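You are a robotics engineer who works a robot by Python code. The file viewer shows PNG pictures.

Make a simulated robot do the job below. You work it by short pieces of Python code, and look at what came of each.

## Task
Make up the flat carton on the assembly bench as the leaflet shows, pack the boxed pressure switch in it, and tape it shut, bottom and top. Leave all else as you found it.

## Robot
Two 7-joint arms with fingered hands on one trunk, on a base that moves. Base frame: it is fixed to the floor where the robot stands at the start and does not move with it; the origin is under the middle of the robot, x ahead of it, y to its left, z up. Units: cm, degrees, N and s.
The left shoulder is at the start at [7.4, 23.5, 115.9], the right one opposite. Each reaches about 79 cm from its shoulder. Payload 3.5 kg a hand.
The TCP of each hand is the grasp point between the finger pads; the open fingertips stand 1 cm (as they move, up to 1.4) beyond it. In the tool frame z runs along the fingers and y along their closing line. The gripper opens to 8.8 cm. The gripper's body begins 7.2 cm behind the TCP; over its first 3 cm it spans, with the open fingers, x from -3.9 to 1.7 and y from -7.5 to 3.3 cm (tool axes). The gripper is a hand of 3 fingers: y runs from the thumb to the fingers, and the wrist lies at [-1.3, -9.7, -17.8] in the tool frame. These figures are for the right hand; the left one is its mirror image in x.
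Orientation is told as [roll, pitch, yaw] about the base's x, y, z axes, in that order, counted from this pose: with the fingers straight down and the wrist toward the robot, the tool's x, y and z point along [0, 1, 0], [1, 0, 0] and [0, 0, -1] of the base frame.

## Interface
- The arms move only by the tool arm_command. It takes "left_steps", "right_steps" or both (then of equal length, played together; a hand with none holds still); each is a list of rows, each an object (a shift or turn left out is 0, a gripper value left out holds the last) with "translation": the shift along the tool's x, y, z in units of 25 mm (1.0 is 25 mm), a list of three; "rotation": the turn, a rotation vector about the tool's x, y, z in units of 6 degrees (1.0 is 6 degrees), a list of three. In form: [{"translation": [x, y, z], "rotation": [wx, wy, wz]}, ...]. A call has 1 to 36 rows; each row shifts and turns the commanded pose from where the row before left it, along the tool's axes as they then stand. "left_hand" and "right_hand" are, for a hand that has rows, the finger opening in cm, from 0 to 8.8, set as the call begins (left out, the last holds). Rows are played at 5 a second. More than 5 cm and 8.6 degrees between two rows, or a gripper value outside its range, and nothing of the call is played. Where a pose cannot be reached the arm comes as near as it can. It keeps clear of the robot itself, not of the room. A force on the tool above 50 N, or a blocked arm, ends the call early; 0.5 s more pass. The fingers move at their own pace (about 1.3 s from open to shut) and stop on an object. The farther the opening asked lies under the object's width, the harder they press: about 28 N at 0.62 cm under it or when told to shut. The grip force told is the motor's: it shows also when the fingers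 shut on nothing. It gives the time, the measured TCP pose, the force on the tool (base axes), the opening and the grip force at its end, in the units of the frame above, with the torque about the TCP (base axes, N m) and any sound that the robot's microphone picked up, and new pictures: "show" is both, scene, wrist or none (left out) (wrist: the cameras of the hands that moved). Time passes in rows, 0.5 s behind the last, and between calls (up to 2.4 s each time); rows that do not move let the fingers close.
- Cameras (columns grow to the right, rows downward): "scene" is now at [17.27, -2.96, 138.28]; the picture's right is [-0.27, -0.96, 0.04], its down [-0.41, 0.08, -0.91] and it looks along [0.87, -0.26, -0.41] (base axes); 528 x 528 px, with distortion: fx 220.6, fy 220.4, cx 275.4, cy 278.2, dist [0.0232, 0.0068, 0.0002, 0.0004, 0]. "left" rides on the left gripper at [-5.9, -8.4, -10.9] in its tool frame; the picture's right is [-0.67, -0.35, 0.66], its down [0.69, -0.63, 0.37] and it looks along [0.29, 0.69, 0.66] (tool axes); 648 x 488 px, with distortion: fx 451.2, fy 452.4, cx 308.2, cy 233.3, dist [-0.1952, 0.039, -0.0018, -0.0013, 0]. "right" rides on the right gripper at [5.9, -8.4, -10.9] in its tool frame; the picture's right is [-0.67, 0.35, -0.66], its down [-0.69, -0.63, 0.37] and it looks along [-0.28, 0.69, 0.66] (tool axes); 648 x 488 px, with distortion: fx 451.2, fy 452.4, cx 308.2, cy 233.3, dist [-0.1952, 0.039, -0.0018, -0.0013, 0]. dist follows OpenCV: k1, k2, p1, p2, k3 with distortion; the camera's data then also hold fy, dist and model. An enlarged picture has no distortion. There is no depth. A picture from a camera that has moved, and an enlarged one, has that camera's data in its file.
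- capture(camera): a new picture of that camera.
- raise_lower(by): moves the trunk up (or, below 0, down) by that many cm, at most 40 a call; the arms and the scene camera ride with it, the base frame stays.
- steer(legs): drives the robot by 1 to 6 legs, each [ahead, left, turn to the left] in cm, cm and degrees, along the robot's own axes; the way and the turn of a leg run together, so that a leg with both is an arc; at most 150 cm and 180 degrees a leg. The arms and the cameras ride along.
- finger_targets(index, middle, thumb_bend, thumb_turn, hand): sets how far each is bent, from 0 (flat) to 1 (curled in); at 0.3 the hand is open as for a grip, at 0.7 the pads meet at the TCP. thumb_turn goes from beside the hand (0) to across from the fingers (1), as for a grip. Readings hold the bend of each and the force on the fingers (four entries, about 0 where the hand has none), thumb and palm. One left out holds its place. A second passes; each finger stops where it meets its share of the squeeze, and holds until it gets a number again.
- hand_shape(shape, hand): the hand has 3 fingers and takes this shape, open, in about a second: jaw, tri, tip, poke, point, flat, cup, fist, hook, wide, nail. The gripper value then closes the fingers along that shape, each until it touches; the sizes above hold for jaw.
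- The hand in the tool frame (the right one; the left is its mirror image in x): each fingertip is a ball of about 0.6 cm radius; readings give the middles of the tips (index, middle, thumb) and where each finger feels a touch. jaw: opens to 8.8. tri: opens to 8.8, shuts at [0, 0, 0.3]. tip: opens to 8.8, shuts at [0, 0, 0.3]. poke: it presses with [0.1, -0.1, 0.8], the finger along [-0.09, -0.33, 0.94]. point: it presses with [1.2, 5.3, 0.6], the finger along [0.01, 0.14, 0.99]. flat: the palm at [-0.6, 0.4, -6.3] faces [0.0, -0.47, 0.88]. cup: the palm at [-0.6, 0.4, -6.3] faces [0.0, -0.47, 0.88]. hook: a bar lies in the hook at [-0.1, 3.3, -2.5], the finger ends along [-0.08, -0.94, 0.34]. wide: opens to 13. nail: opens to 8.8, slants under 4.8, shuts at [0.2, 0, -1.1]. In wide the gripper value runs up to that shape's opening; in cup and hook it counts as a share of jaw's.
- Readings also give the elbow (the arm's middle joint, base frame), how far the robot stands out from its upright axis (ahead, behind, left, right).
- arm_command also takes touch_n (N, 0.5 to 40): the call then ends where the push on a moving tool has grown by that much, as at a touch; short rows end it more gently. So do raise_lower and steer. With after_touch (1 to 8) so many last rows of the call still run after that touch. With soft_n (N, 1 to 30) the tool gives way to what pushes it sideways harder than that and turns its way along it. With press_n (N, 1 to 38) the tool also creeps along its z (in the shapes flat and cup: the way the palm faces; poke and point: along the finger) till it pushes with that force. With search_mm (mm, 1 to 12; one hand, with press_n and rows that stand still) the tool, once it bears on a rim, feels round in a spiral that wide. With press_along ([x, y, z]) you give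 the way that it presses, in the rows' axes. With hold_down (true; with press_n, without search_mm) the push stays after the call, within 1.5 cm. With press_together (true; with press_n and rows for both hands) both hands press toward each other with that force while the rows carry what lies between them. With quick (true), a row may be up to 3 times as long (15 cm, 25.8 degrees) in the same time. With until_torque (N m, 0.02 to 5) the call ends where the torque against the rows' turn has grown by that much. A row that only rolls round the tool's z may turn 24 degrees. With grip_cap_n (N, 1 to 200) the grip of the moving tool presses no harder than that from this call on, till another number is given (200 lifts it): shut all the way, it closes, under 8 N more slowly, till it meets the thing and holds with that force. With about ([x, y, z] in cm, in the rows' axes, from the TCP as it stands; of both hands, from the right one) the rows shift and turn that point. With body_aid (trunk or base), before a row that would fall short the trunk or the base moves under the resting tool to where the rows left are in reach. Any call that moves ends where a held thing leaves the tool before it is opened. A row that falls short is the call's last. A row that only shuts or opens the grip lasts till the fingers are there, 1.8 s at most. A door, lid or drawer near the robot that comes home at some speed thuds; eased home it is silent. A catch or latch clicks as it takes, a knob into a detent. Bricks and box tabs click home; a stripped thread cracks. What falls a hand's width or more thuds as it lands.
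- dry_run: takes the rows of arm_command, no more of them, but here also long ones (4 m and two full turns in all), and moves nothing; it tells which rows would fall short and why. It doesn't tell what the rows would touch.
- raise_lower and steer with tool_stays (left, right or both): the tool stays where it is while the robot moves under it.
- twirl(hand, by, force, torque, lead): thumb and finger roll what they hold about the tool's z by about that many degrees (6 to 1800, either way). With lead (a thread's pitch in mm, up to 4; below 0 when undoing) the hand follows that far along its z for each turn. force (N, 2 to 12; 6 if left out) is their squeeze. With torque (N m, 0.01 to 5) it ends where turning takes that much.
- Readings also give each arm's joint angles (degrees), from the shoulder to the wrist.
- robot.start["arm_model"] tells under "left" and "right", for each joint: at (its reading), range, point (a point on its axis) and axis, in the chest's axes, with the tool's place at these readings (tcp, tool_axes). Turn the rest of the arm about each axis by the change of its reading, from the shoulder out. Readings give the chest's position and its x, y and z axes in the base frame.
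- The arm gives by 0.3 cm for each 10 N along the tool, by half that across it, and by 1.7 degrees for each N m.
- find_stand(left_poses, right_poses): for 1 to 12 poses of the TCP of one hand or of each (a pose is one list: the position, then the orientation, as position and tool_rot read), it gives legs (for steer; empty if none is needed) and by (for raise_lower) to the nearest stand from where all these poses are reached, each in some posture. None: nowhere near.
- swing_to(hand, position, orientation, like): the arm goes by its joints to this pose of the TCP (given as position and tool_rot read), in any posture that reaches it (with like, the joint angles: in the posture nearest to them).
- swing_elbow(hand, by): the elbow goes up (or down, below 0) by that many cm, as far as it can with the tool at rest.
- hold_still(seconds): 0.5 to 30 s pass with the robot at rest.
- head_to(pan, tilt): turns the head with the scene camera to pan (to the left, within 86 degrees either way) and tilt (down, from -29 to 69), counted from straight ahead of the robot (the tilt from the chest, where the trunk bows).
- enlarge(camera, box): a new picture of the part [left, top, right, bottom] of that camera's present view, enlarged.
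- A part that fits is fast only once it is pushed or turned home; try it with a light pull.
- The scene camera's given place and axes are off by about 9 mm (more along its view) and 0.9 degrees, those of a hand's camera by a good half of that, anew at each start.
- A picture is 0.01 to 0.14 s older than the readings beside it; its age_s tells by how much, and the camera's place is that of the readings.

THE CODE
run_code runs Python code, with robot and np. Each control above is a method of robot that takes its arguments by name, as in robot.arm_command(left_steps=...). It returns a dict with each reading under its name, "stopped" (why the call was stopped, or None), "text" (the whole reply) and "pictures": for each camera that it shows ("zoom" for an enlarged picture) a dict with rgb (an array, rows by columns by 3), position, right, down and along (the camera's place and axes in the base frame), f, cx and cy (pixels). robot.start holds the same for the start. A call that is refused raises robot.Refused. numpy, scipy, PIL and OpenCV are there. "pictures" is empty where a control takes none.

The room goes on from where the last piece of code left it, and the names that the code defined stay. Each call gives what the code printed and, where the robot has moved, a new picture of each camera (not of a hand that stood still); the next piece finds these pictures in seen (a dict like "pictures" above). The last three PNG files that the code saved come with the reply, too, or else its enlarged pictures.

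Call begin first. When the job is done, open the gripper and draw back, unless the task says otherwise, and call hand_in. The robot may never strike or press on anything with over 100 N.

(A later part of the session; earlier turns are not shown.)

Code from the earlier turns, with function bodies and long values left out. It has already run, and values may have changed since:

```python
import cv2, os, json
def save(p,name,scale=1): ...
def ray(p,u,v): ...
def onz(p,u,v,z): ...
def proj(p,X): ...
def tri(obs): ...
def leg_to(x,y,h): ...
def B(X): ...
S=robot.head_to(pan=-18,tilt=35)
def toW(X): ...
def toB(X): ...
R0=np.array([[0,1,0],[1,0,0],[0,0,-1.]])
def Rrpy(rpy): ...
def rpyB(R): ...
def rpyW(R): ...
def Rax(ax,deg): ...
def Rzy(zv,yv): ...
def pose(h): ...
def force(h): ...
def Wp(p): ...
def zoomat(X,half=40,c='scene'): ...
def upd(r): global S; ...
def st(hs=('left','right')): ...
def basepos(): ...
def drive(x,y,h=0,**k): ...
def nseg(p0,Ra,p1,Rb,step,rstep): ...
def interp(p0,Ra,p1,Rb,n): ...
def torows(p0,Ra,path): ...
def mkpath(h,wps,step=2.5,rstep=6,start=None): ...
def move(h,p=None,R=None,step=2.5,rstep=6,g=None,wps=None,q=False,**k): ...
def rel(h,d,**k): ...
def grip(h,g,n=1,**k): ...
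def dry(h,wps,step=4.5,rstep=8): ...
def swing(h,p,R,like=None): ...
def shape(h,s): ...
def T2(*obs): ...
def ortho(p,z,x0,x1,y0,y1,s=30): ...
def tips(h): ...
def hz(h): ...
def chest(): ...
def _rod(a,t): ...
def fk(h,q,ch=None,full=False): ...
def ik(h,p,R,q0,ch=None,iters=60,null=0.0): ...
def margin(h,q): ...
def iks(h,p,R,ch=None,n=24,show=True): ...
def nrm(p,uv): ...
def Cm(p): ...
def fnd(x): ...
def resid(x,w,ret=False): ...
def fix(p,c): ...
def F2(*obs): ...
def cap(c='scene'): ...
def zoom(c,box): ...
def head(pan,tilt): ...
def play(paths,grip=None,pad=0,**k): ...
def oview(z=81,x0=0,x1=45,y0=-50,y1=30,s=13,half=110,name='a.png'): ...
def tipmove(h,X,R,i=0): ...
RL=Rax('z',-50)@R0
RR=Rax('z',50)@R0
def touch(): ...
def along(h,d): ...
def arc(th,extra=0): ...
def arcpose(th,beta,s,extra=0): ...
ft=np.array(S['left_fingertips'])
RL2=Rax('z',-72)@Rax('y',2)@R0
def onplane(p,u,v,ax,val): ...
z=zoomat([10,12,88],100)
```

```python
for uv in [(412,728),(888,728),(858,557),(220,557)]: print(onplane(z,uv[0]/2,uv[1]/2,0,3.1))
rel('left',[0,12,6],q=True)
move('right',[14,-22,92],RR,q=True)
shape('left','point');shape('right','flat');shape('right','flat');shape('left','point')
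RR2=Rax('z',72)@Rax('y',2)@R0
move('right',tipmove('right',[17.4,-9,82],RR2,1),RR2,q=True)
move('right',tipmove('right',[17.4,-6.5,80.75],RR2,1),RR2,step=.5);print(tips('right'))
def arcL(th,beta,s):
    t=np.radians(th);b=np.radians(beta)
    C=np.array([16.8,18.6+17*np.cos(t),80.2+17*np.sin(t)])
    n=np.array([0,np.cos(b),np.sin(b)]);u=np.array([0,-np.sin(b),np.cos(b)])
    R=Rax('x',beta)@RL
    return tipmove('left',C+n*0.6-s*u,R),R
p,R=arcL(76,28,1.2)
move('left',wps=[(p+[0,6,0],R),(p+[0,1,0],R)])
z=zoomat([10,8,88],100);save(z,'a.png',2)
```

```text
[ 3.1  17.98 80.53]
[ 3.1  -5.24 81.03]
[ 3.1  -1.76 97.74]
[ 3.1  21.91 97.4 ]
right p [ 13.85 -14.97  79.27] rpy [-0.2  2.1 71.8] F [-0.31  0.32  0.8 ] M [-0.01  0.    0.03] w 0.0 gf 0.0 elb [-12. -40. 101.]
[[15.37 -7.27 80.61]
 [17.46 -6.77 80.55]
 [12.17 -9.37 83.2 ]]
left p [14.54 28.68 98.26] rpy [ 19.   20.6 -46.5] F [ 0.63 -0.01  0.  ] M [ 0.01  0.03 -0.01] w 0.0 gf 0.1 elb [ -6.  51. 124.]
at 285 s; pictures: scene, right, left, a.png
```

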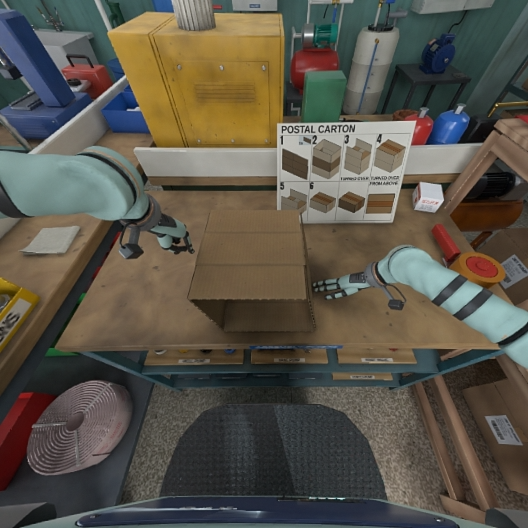

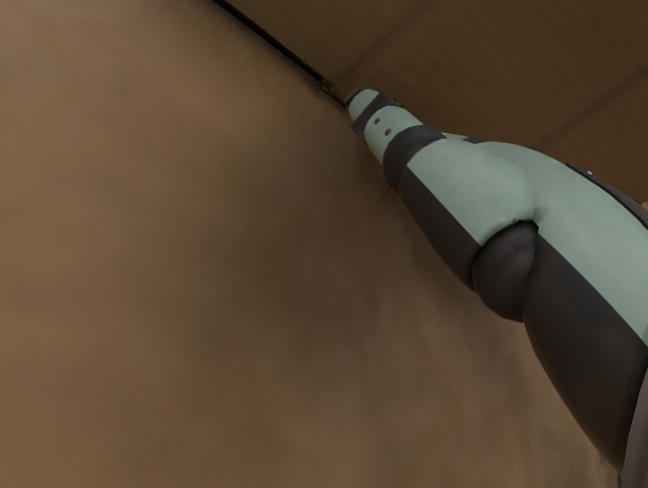

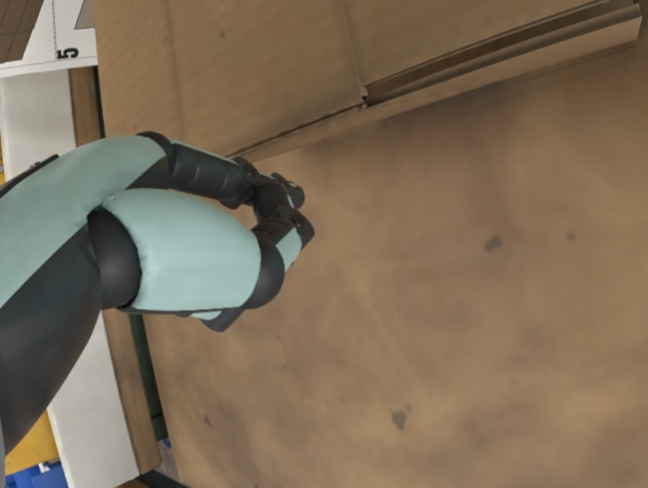

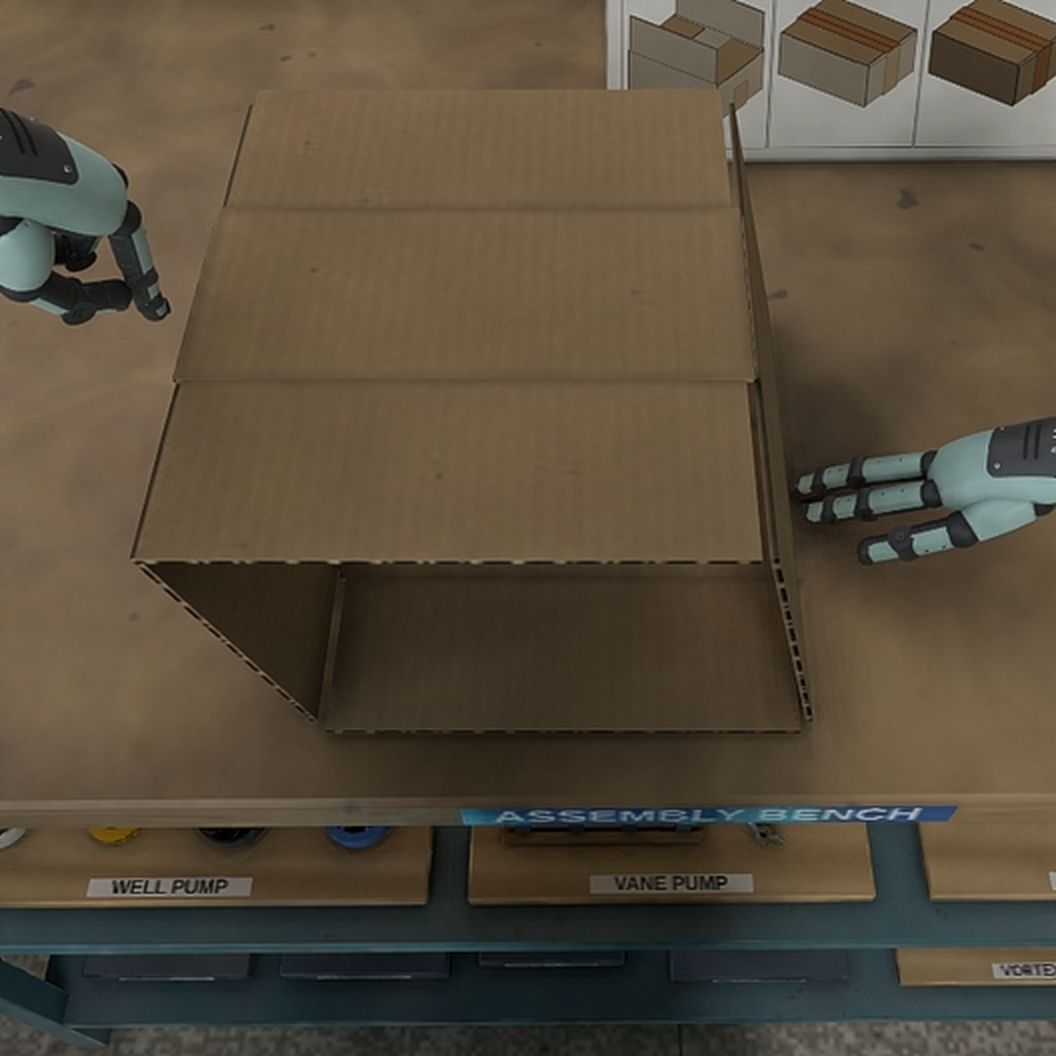

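```python
def pushL(thmax,th0=78):
    ths=np.arange(th0,thmax+.1,4)
    move('left',wps=[arcL(t,28,1.2) for t in ths]+[arcL(thmax,28,1.2)],step=.6,rstep=2,pad=3,q=True);print(thmax,S['left_finger forces'][0],S['right_finger forces'][:2])
    z1=zoomat([10,8,88],100)
    move('left',wps=[arcL(t,28,1.2) for t in ths[::-1]]+[arcL(72,28,1.2)],step=.8,rstep=2,pad=3,q=True)
    z2=zoomat([10,8,88],100)
    def ov(p):
        im=p['rgb'].copy();c=proj(p,[[3.1,18.5,80.5],[3.1,18.5,97.6],[3.1,-5.6,97.6],[3.1,-5.6,80.5]])
        for u,v in c: cv2.circle(im,(int(round(u)),int(round(v))),2,(255,0,0),-1)
        return im
    save(np.hstack([ov(z1),ov(z2)]),'a.png',1.5);return z2
z=pushL(104)
```

```text
104 0.4 [0.0, 0.0]
at 293 s; pictures: scene, right, left, a.png
```

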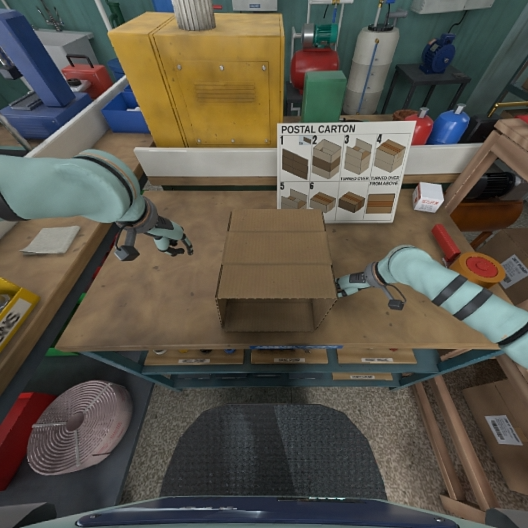

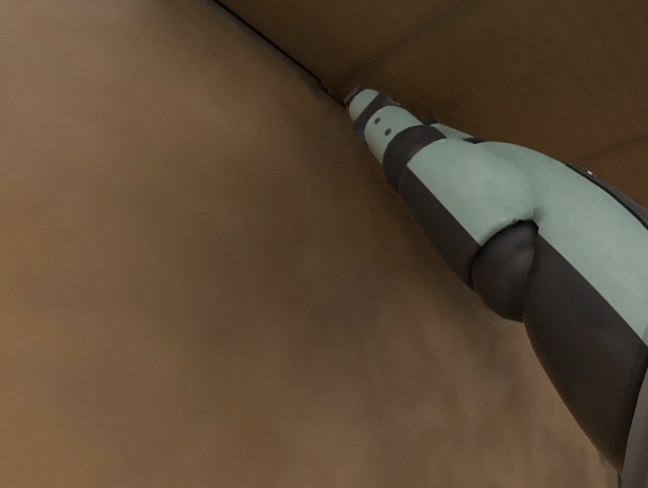

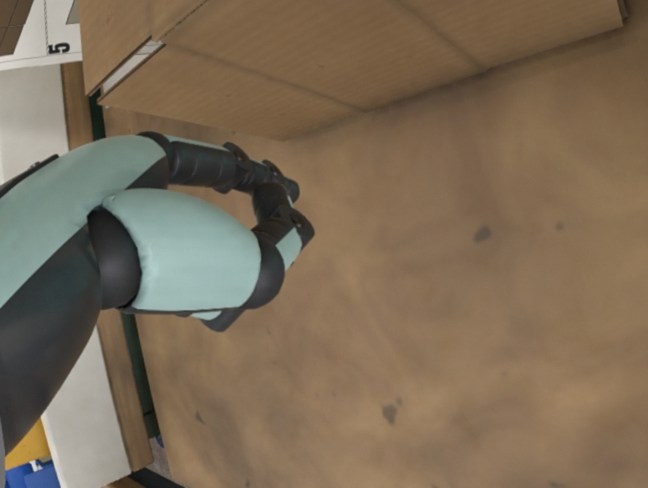

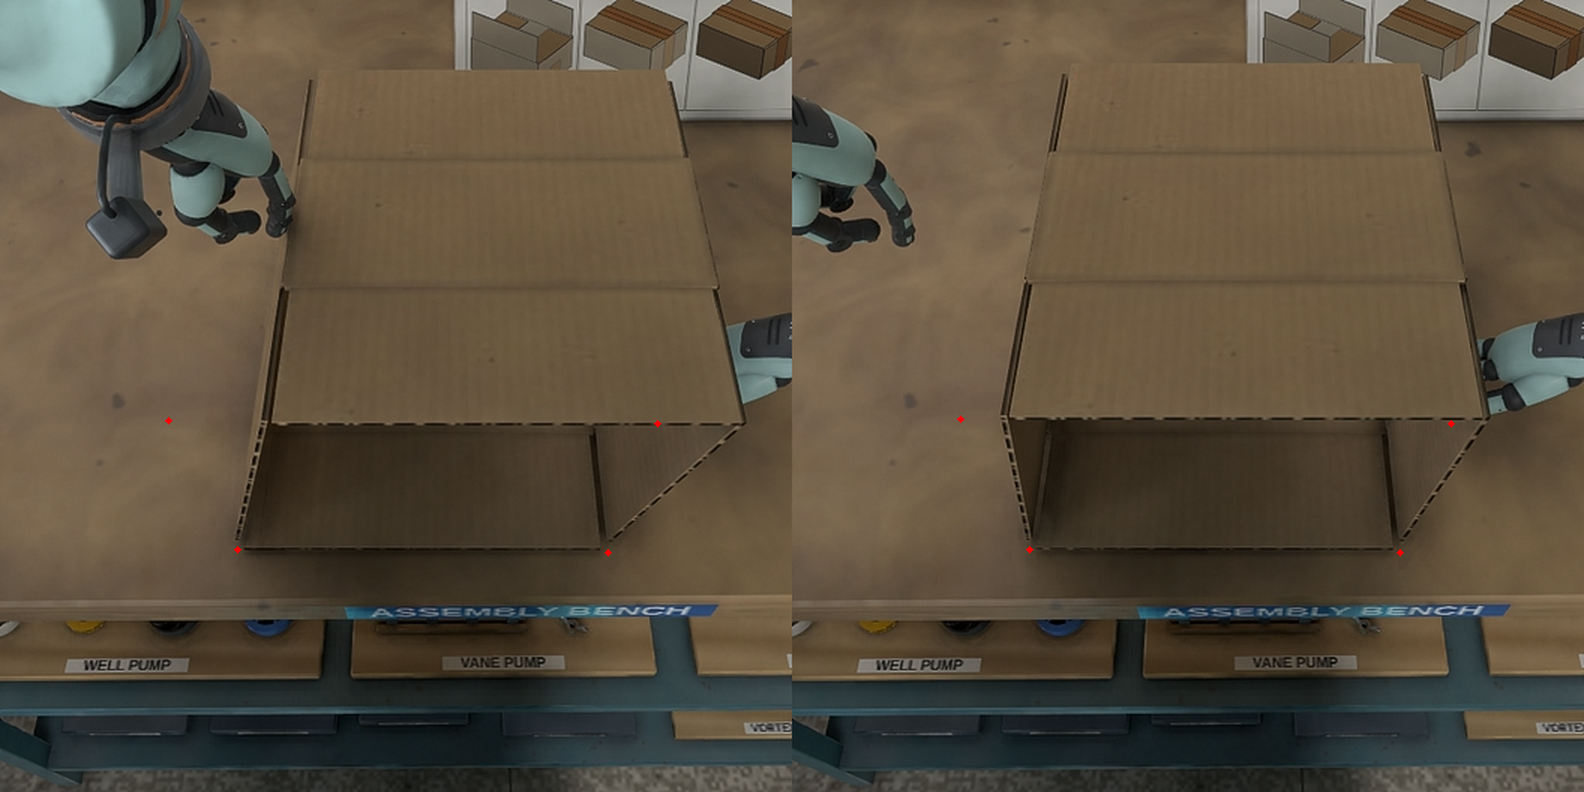

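```python
rel('right',[0,-10,8],q=True);rel('left',[0,6,2],q=True)
shape('left','jaw');shape('right','jaw')
def sim(h,path,q0=None,ch=None,null=0.15,v=True):
    q=np.array(S[h+'_joint angles'] if q0 is None else q0,float);worst=0;mm=999;out=[]
    for p,R in path:
        q,e,ps=ik(h,np.array(p,float),R,q,ch,14,null);worst=max(worst,e);mm=min(mm,margin(h,q));out.append((q,e,ps))
    if v: print(h,'worst err',round(worst,2),'min margin',round(mm),'end q',q.round(0),'elbow',ps[3].round(0))
    return out
cen=np.array([16.7,5.5,88.8])
def standpose(h,a,cz,tilt=0):
    s=1 if h=='left' else -1
    Rr=Rax('y',a)
    R=Rr@Rax('y',tilt)@Rzy([1,0,0],[0,-s,0])
    return np.array([cen[0],cen[1],cz])+Rr@np.array([-9.5,s*12,0]),R
for tilt in (0,15,30):
  for h in ('left','right'):
    p0,Ra=standpose(h,0,88.8,tilt)
    wps=[(p0+[-10,0,8],Ra),(p0+[-10,0,0],Ra),(p0,Ra)]+[standpose(h,a,98,tilt) for a in range(0,91,10)]+[standpose(h,90,93.5,tilt)]
    o=sim(h,mkpath(h,wps,3,8))
    print('  ',tilt,[x[0].round(0) for x in o[-22:-21]],max(x[2][3][1]*(1 if h=='left' else -1) for x in o))
```

```text
left worst err 19.75 min margin 0 end q [ 70.  55. -46.  95. 132. -90. -13.] elbow [ -2.  47. 114.]
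   0 [array([ 12.,  59., -51., 138., -45., -37.,  12.])] 57.700579465477915
right worst err 9.93 min margin 0 end q [ 70.  53. -46.  95. 131. -90. -11.] elbow [ -1. -36. 114.]
   0 [array([ -1.,  43., -36., 138., -21., -24., -30.])] 47.29320152284452
left worst err 23.73 min margin 0 end q [  72.   49.  -45.   81.  146. -106.   -6.] elbow [ -0.  44. 113.]
   15 [array([ 18.,  62., -49., 144.,  -8., -44.,  -1.])] 58.13446589668152
right worst err 17.39 min margin 0 end q [  72.   47.  -45.   81.  144. -106.   -4.] elbow [  0. -33. 113.]
   15 [array([  9.,  50., -39., 144.,   5., -44., -24.])] 47.3371253968453
left worst err 28.4 min margin 0 end q [  74.   42.  -45.   65.  160. -123.    4.] elbow [  2.  40. 113.]
   30 [array([ 24.,  64., -43., 144.,  25., -53.,  -7.])] 58.5175312932429
right worst err 24.96 min margin 0 end q [  75.   40.  -45.   65.  158. -122.    5.] elbow [  2. -30. 113.]
   30 [array([ 17.,  50., -34., 144.,  34., -60., -21.])] 47.32656548342354
at 299 s; pictures: scene, right, left
```

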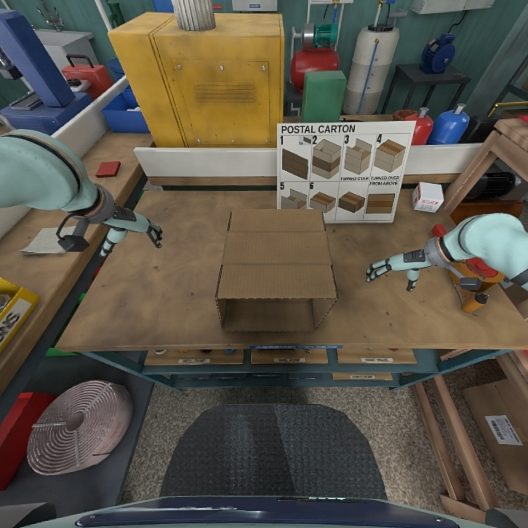

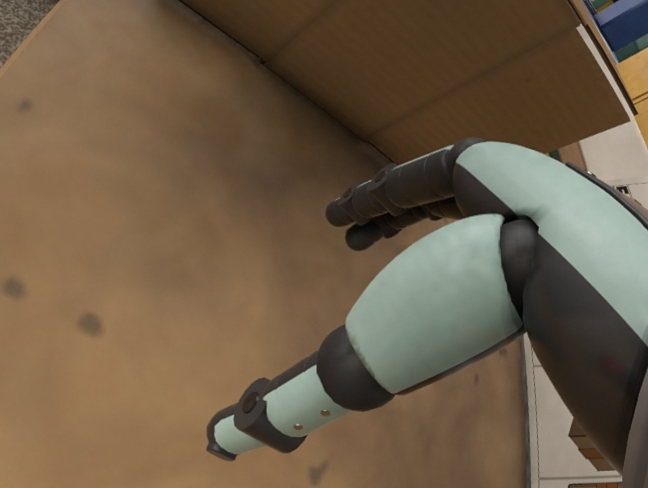

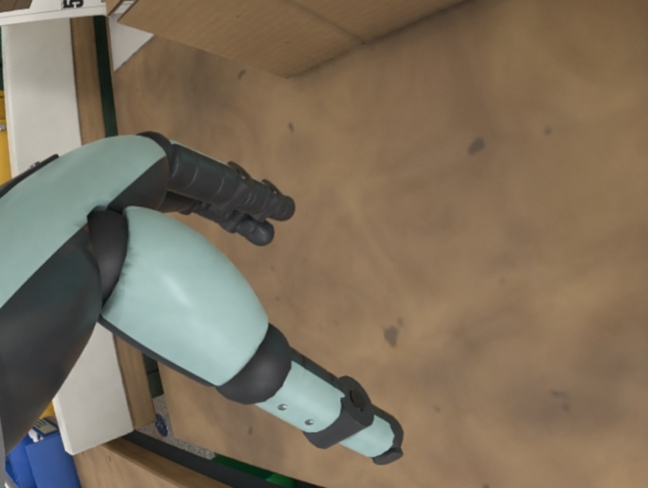

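```python
def chat(x,y,z=None,hd=0):
    c,C=chest();b=basepos();Rz=Rax('z',hd-b[2])
    c2=np.array([x,y,0])+Rz@(c-np.array([b[0],b[1],0]))
    if z is not None: c2[2]=z
    return c2,Rz@C
print(chest()[0],S['trunk travel left (down, up)'])
for bx in (-42,-47):
 for tilt in (0,10):
  ch=chat(bx,5.5)
  for h in ('left','right'):
    p0,Ra=standpose(h,0,88.8,tilt)
    wps=[(p0+[-8,0,8],Ra),(p0+[-8,0,0],Ra),(p0,Ra)]+[standpose(h,a,98,tilt) for a in range(0,91,10)]+[standpose(h,90,93.5,tilt)]
    pp,RR_=pose(h)
    print(bx,tilt,end=' ')
    o=sim(h,mkpath(h,wps,3,8,start=(pp+[bx+32,0,0],RR_)),ch=ch)
```

```text
[-31.49   4.66 117.34] [-25.1, 20.4]
-42 0 left worst err 2.82 min margin 0 end q [  76.   36.  -37.   60.  128. -107.  -22.] elbow [ -7.  39. 113.]
-42 0 right worst err 0.0 min margin 5 end q [  76.   36.  -36.   60.  129. -108.  -22.] elbow [ -7. -27. 113.]
-42 10 left worst err 2.66 min margin 0 end q [  81.   28.  -30.   43.  133. -122.  -16.] elbow [ -6.  34. 114.]
-42 10 right worst err 0.01 min margin 3 end q [  81.   29.  -30.   43.  133. -123.  -17.] elbow [ -6. -23. 114.]
-47 0 left worst err 0.01 min margin 3 end q [  88.   21.  -15.   24.  109. -116.  -37.] elbow [-10.  30. 117.]
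-47 0 right worst err 0.02 min margin 12 end q [  88.   21.  -14.   23.  108. -117.  -37.] elbow [-10. -18. 117.]
-47 10 left worst err 3.41 min margin 4 end q [  94.   18.   14.    8.   81. -121.  -38.] elbow [-10.  29. 121.]
-47 10 right worst err 3.52 min margin 6 end q [  94.   18.   17.    8.   79. -122.  -38.] elbow [-10. -17. 120.]
at 299 s; pictures: none, as the robot has not moved
```

```python
drive(-45,5.5,0)
def both(wl,wr,step=2.5,rstep=6,**k):
    pl,Rl=pose('left');pr_,Rr_=pose('right');PL=[];PR=[]
    for (a,A),(b,Bm) in zip(wl,wr):
        a=pl if a is None else np.array(a,float);b=pr_ if b is None else np.array(b,float);A=Rl if A is None else A;Bm=Rr_ if Bm is None else Bm
        n=max(nseg(pl,Rl,a,A,step,rstep),nseg(pr_,Rr_,b,Bm,step,rstep))
        PL+=interp(pl,Rl,a,A,n);PR+=interp(pr_,Rr_,b,Bm,n);pl,Rl,pr_,Rr_=a,A,b,Bm
    play({'left':PL,'right':PR},**k);st()
pl0,RL0=standpose('left',0,88.8);pr0,RR0=standpose('right',0,88.8)
both([([-4,29,96],None),([-3,24,92],RL0),([-2,17.5,89],RL0)],[([-4,-18,96],None),([-3,-13,92],RR0),([-2,-6.6,89],RR0)],grip={'left':5,'right':5})
print(S['left_joint angles'],S['right_joint angles'])
z=zoomat([8,6,88],80);save(z,'a.png',2)
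```

```text
base [-44.89   6.11  -0.4 ] None
left p [-2.   17.73 88.84] rpy [ 89.8  -0.1 -90. ] F [ 0.19 -0.38  0.4 ] M [ 0.01 -0.01  0.03] w 4.97 gf 0.0 elb [-44.  43.  90.]
right p [-2.21 -6.69 89.02] rpy [-90.   -0.1  89.9] F [-0.32 -0.63 -0.5 ] M [ 0.    0.   -0.03] w 4.96 gf 0.0 elb [-43. -33.  91.]
[-5.2, 27.8, -27.1, 120.6, 40.5, -7.7, -107.7] [-3.6, 32.9, -29.6, 121.3, 1.1, -5.1, -66.0]
at 309 s; pictures: scene, right, left, a.png
```

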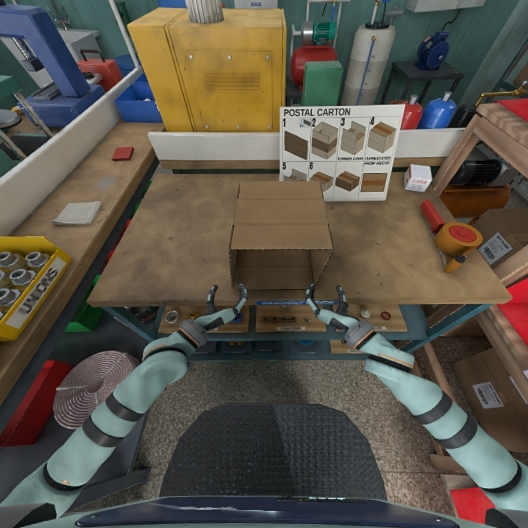

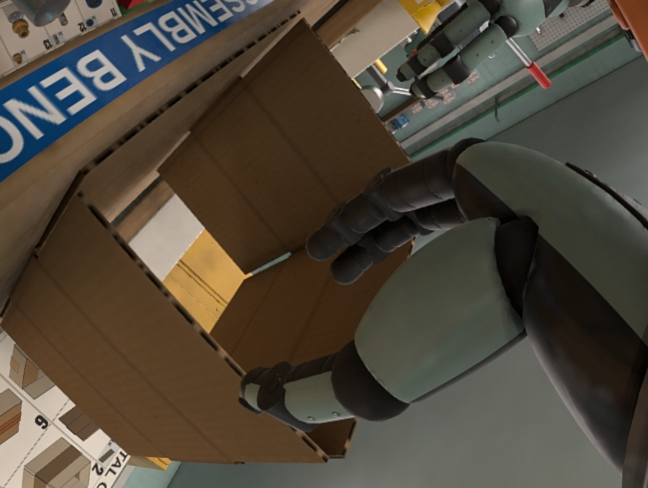

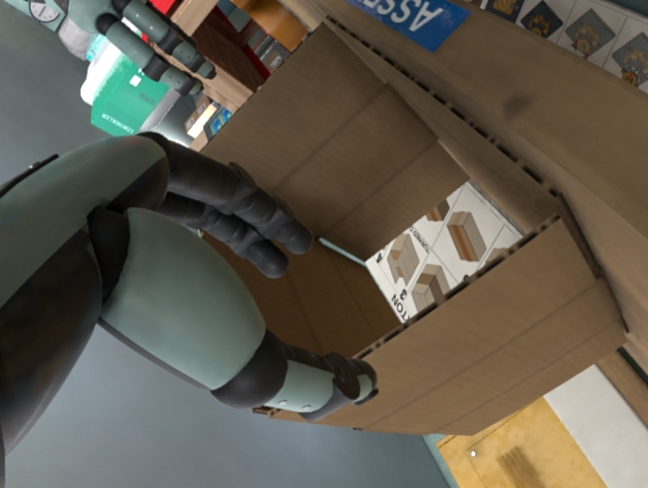

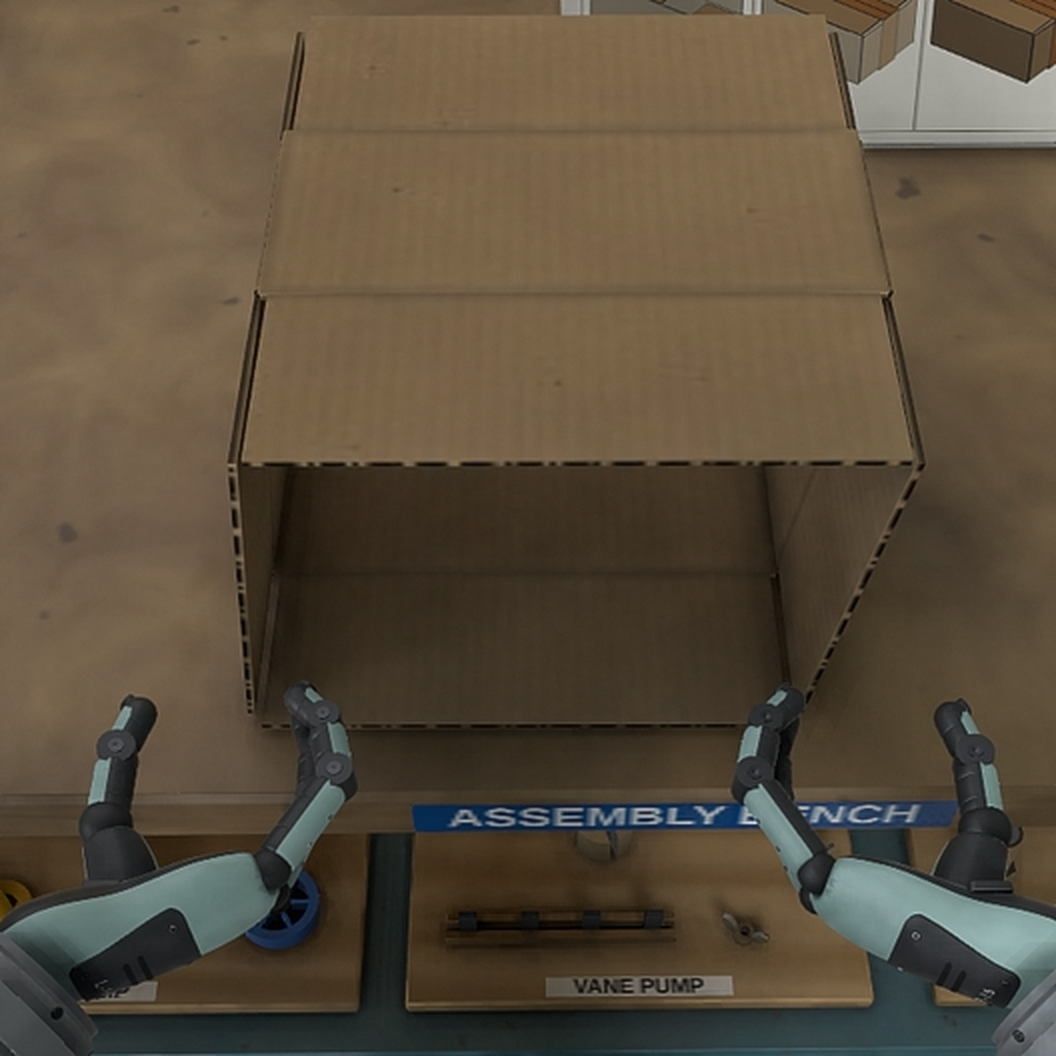

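```python
q=[onplane(z,u/2,v/2,0,3.4) for u,v in [(231,466),(249,712),(921,466),(803,712)]];print(np.array(q))
yl=(q[0][1]+q[1][1])/2+0.05;yr=(q[2][1]+q[3][1])/2+0.05;print(yl,yr)
both([([6.8,yl,88.8],RL0)],[([6.8,yr,88.8],RR0)],step=1.5)
def turnpath(h,cz1=98.5,cx1=14):
    p0,Ra=pose(h);c0=np.array([16.7,p0[1],88.8]);r=p0-c0;w=[]
    for a in range(0,91,6):
        cz=88.8+min(1,a/30)*7.5+2.5;cx=16.7+(cx1-16.7)*a/90
        w.append((np.array([cx,p0[1],cz])+Rax('y',a)@r,Rax('y',a)@Ra))
    return w
print(robot.dry_run(left_steps=torows(*pose('left'),turnpath('left')),right_steps=torows(*pose('right'),turnpath('right')))['text'])
```

```text
[[ 3.4  16.58 97.16]
 [ 3.4  18.58 81.18]
 [ 3.4  -7.58 97.27]
 [ 3.4  -5.79 81.36]]
17.628235042446896 -6.636664893320146
left p [ 6.93 17.28 88.87] rpy [ 90.4  -0.1 -89.9] F [-0.25 -0.12  0.3 ] M [ 0.03  0.02 -0.03] w 4.97 gf 0.1 elb [-35.  43.  90.]
right p [ 6.83 -6.76 88.89] rpy [-90.   -0.1  89.9] F [-0.35  0.22  0.7 ] M [-0.02  0.02 -0.01] w 4.96 gf 0.0 elb [-35. -33.  91.]
every row is in reach
left fingertips at the last pose, as now bent (base frame): [[204.9, -25.3, 108.2], [206.2, -24.9, 108.3], [203.4, -19.3, 108.3]]
right fingertips at the last pose, as now bent (base frame): [[210.9, -42.0, 108.3], [212.2, -41.6, 108.3], [213.4, -47.7, 108.4]]
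at 311 s; pictures: scene, right, left
```

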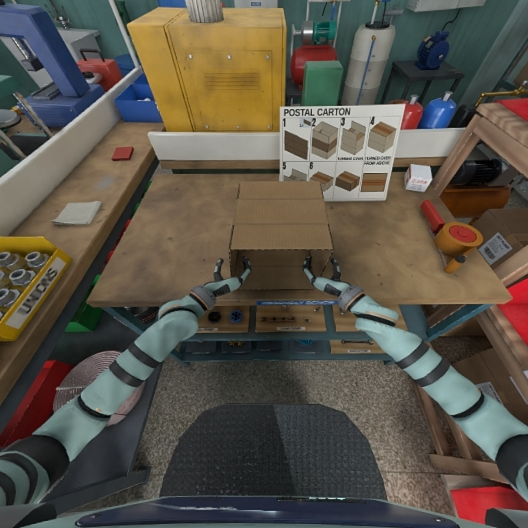

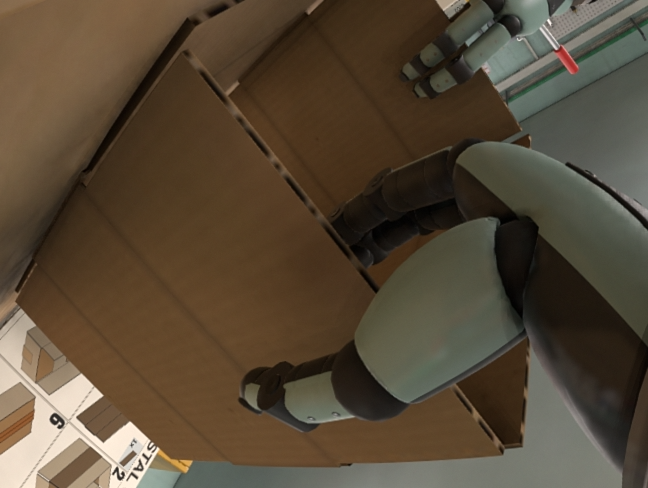

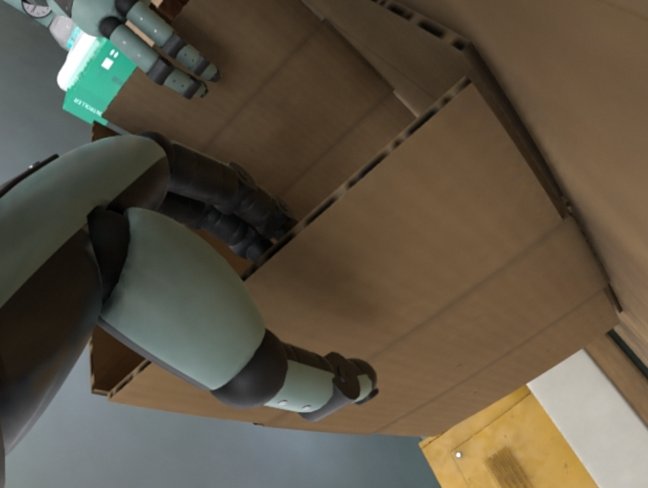

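```python
Z=dict(translation=[0,0,0])
upd(robot.arm_command(left_steps=[Z]*8,right_steps=[Z]*8,left_hand=0,right_hand=0,grip_cap_n=20));st();touch()
both([(pose('left')[0]+[0,0,3],None)],[(pose('right')[0]+[0,0,3],None)],step=.7,pad=4);touch()
z=zoomat([12,6,92],80);save(z,'a.png',2)
```

```text
left p [ 6.94 17.29 88.87] rpy [ 90.4  -0.2 -89.9] F [0.13 0.06 0.3 ] M [-0.03  0.01  0.01] w 0.0 gf 19.9 elb [-35.  43.  90.]
right p [ 6.8  -6.52 88.86] rpy [-90.   -0.1  89.9] F [0.77 1.32 1.9 ] M [ 0.03 -0.02  0.05] w 0.0 gf 19.8 elb [-35. -33.  91.]
left_finger forces: [13.6, 5.9, 0.1, 0.0, 19.2, 0.1]
left_touch: [[-0.44, -0.22, 0.3], [0.87, 0.02, 0.34], [-0.01, -0.51, 0.21]]
right_finger forces: [16.5, 5.3, 0.1, 0.0, 20.7, 0.1]
right_touch: [[0.45, 0.02, 0.34], [-0.76, -0.04, 0.34], [0.02, -0.43, 0.32]]
left p [ 6.78 17.4  91.88] rpy [ 90.1  -0.2 -90. ] F [ 0.28 -0.73 -1.4 ] M [-0.04  0.08 -0.02] w 0.0 gf 20.1 elb [-35.  42.  90.]
right p [ 6.91 -6.77 91.88] rpy [-89.9  -0.1  89.9] F [-0.18  0.7  -0.9 ] M [0.   0.06 0.03] w 0.0 gf 20.1 elb [-34. -34.  92.]
left_finger forces: [14.7, 5.0, 0.1, 0.1, 18.8, 0.0]
left_touch: [[-0.48, -0.08, 0.3], [0.96, -0.01, 0.23], [0.03, -0.36, 0.23]]
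right_finger forces: [16.7, 4.9, 0.1, 0.1, 20.7, 0.0]
right_touch: [[0.5, 0.11, 0.39], [-0.79, -0.05, 0.23], [-0.06, -0.31, 0.28]]
at 317 s; pictures: scene, right, left, a.png
```

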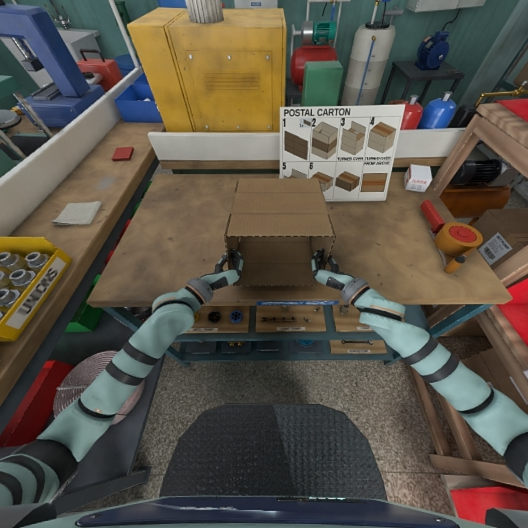

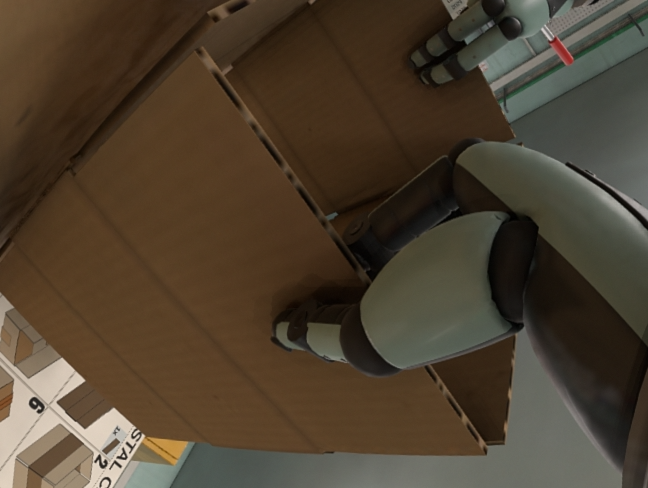

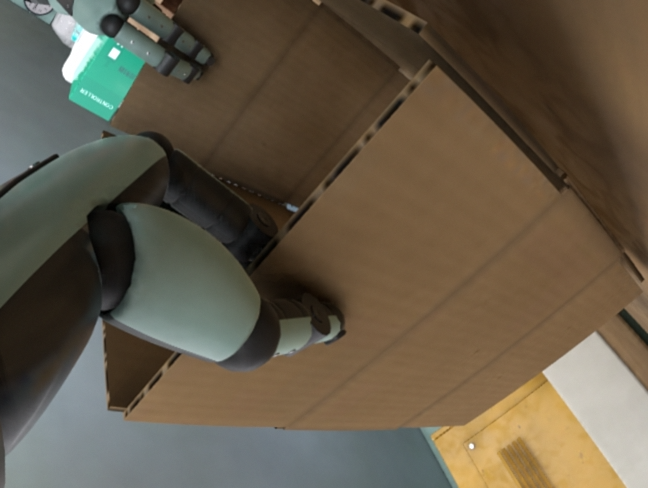

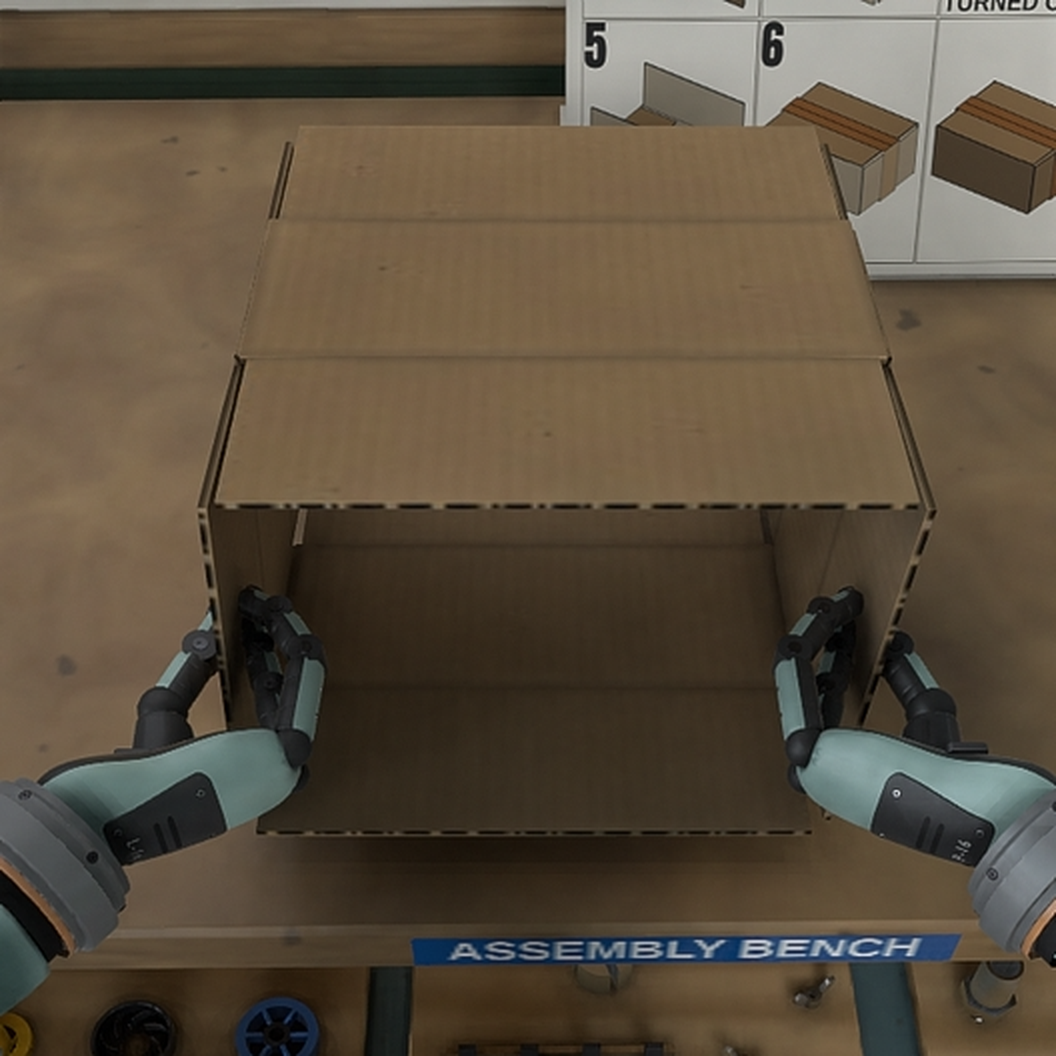

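```python
def turnpath(h):
    p0,Ra=pose(h);r=np.array([-9.85,0,0]);w=[]
    for a in range(0,91,6):
        cz=93+min(1,a/24)*6;cx=16.7+(14.5-16.7)*a/90
        w.append((np.array([cx,p0[1],cz])+Rax('y',a)@r,Rax('y',a)@Ra))
    return w
both(turnpath('left'),turnpath('right'),step=1.5,rstep=3.1,pad=3);touch()
print(S['left_joint angles'],S['right_joint angles'])
z=zoomat([14,6,98],100);save(z,'a.png',2)
```

```text
left p [ 14.46  17.53 108.9 ] rpy [  0.3   0.2 -89.7] F [-0.07 -0.82 -1.4 ] M [-0.04 -0.02  0.03] w 0.0 gf 19.7 elb [ -9.  36. 114.]
right p [ 14.38  -6.56 108.8 ] rpy [-0.2  0.5 89.8] F [1.18 0.97 0.  ] M [0.01 0.01 0.  ] w 0.0 gf 19.7 elb [-10. -27. 119.]
left_finger forces: [14.0, 5.2, 0.1, 0.0, 18.2, 0.0]
left_touch: [[-0.45, -0.09, 0.27], [0.94, 0.02, 0.31], [-0.1, -0.4, 0.2]]
right_finger forces: [14.5, 6.8, 0.0, 0.1, 20.5, 0.0]
right_touch: [[0.53, 0.11, 0.41], [-0.89, -0.06, 0.28], [0.0, -0.38, 0.18]]
[80.0, 31.2, -22.3, 57.5, 126.9, -123.8, -9.9] [86.6, 40.9, -46.4, 56.8, 139.4, -106.9, -21.2]
at 325 s; pictures: scene, right, left, a.png
```

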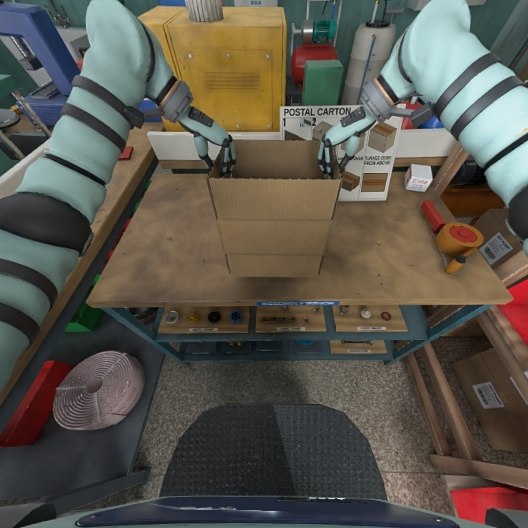

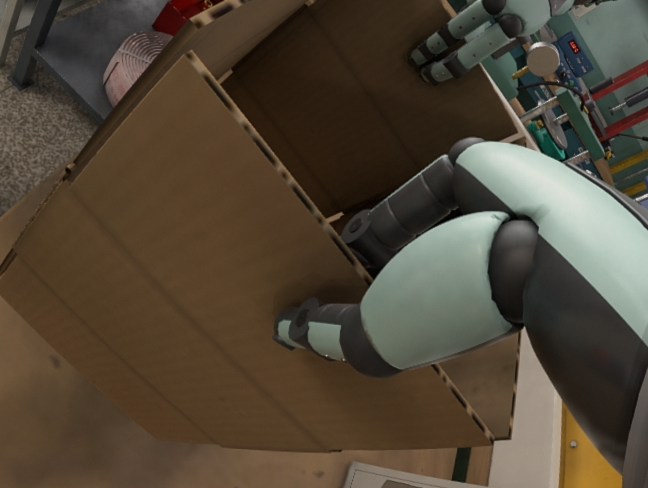

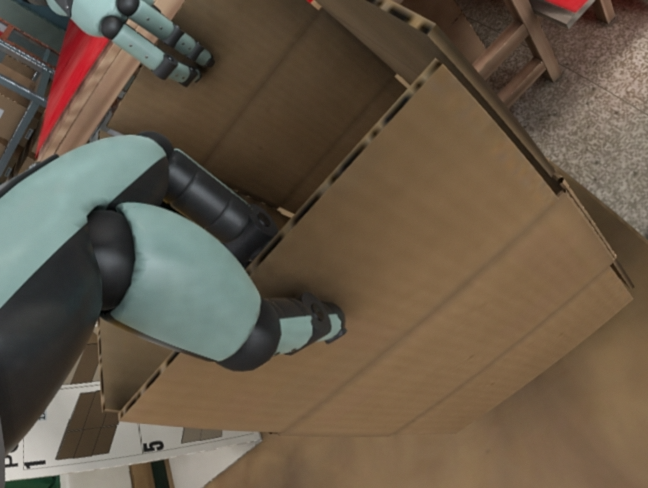

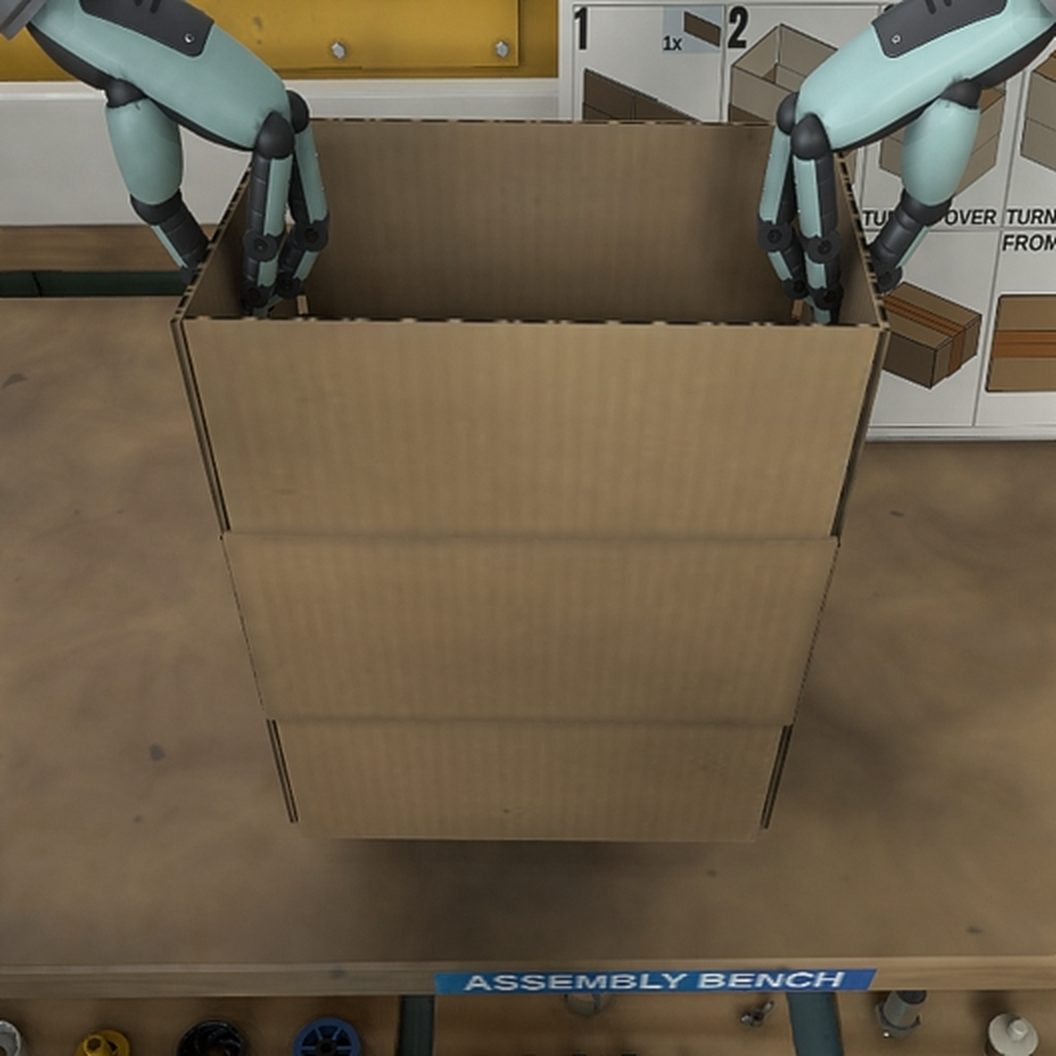

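```python
both([(pose('left')[0]+[1,0,-4.3],None)],[(pose('right')[0]+[1,0,-4.3],None)],step=1)
both([(pose('left')[0]+[0,0,-2],None)],[(pose('right')[0]+[0,0,-2],None)],step=.15,touch_n=1.5)
upd(robot.arm_command(left_steps=[Z]*6,right_steps=[Z]*6,left_hand=4,right_hand=4));st()
both([(pose('left')[0]+[0,0,7],None),([10,30,112],Rax('z',-60)@R0)],[(pose('right')[0]+[0,0,7],None),([10,-19,112],Rax('z',60)@R0)],step=1.5)
z=zoomat([14,6,98],100);save(z,'a.png',2)
save(ortho(z,106.9,0,30,-12,24,25),'b.png')
```

```text
left p [ 15.57  17.56 104.65] rpy [  0.2   0.2 -89.7] F [-0.27  1.05  0.4 ] M [-0.03  0.02  0.01] w 0.0 gf 20.3 elb [ -9.  35. 112.]
right p [ 15.47  -6.31 104.56] rpy [-0.1  0.4 89.8] F [-0.28  0.1  -0.6 ] M [ 0.   -0.02 -0.02] w 0.0 gf 20.2 elb [-10. -27. 116.]
left p [ 15.53  17.52 104.55] rpy [  0.3   0.2 -89.7] F [ 0.88 -0.51 -1.3 ] M [-0.02 -0.02  0.03] w 0.0 gf 20.4 elb [ -9.  35. 112.]
right p [ 15.4   -6.46 104.41] rpy [-0.1  0.4 89.8] F [-0.89 -0.12  0.5 ] M [ 0.03 -0.03  0.01] w 0.0 gf 19.9 elb [-10. -27. 117.]
STOPPED stopped in row 3 (right hand): the force on the tool changed by as much as was asked; the commanded pose now lies on the row's line, as far along as the tool got
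left p [ 15.53  17.52 104.57] rpy [  0.3   0.2 -89.7] F [ 0.69 -0.13 -0.5 ] M [ 0.01 -0.03  0.01] w 3.87 gf 0.0 elb [ -9.  35. 112.]
right p [ 15.4   -6.49 104.4 ] rpy [-0.1  0.5 89.8] F [ 0.22 -0.29  0.1 ] M [ 0.03 -0.02  0.01] w 3.76 gf 0.0 elb [-10. -27. 117.]
left p [  9.89  29.95 111.97] rpy [  0.1   0.1 -60.5] F [-0.44  0.57 -0.5 ] M [ 0.01 -0.01  0.03] w 3.87 gf 0.1 elb [-16.  49. 113.]
right p [ 10.1  -19.04 111.73] rpy [ 0.1 -0.1 60. ] F [-0.51 -0.88  1.  ] M [-0.01 -0.03  0.02] w 3.81 gf 0.0 elb [-18. -40. 120.]
at 333 s; pictures: scene, right, left, a.png, b.png
```

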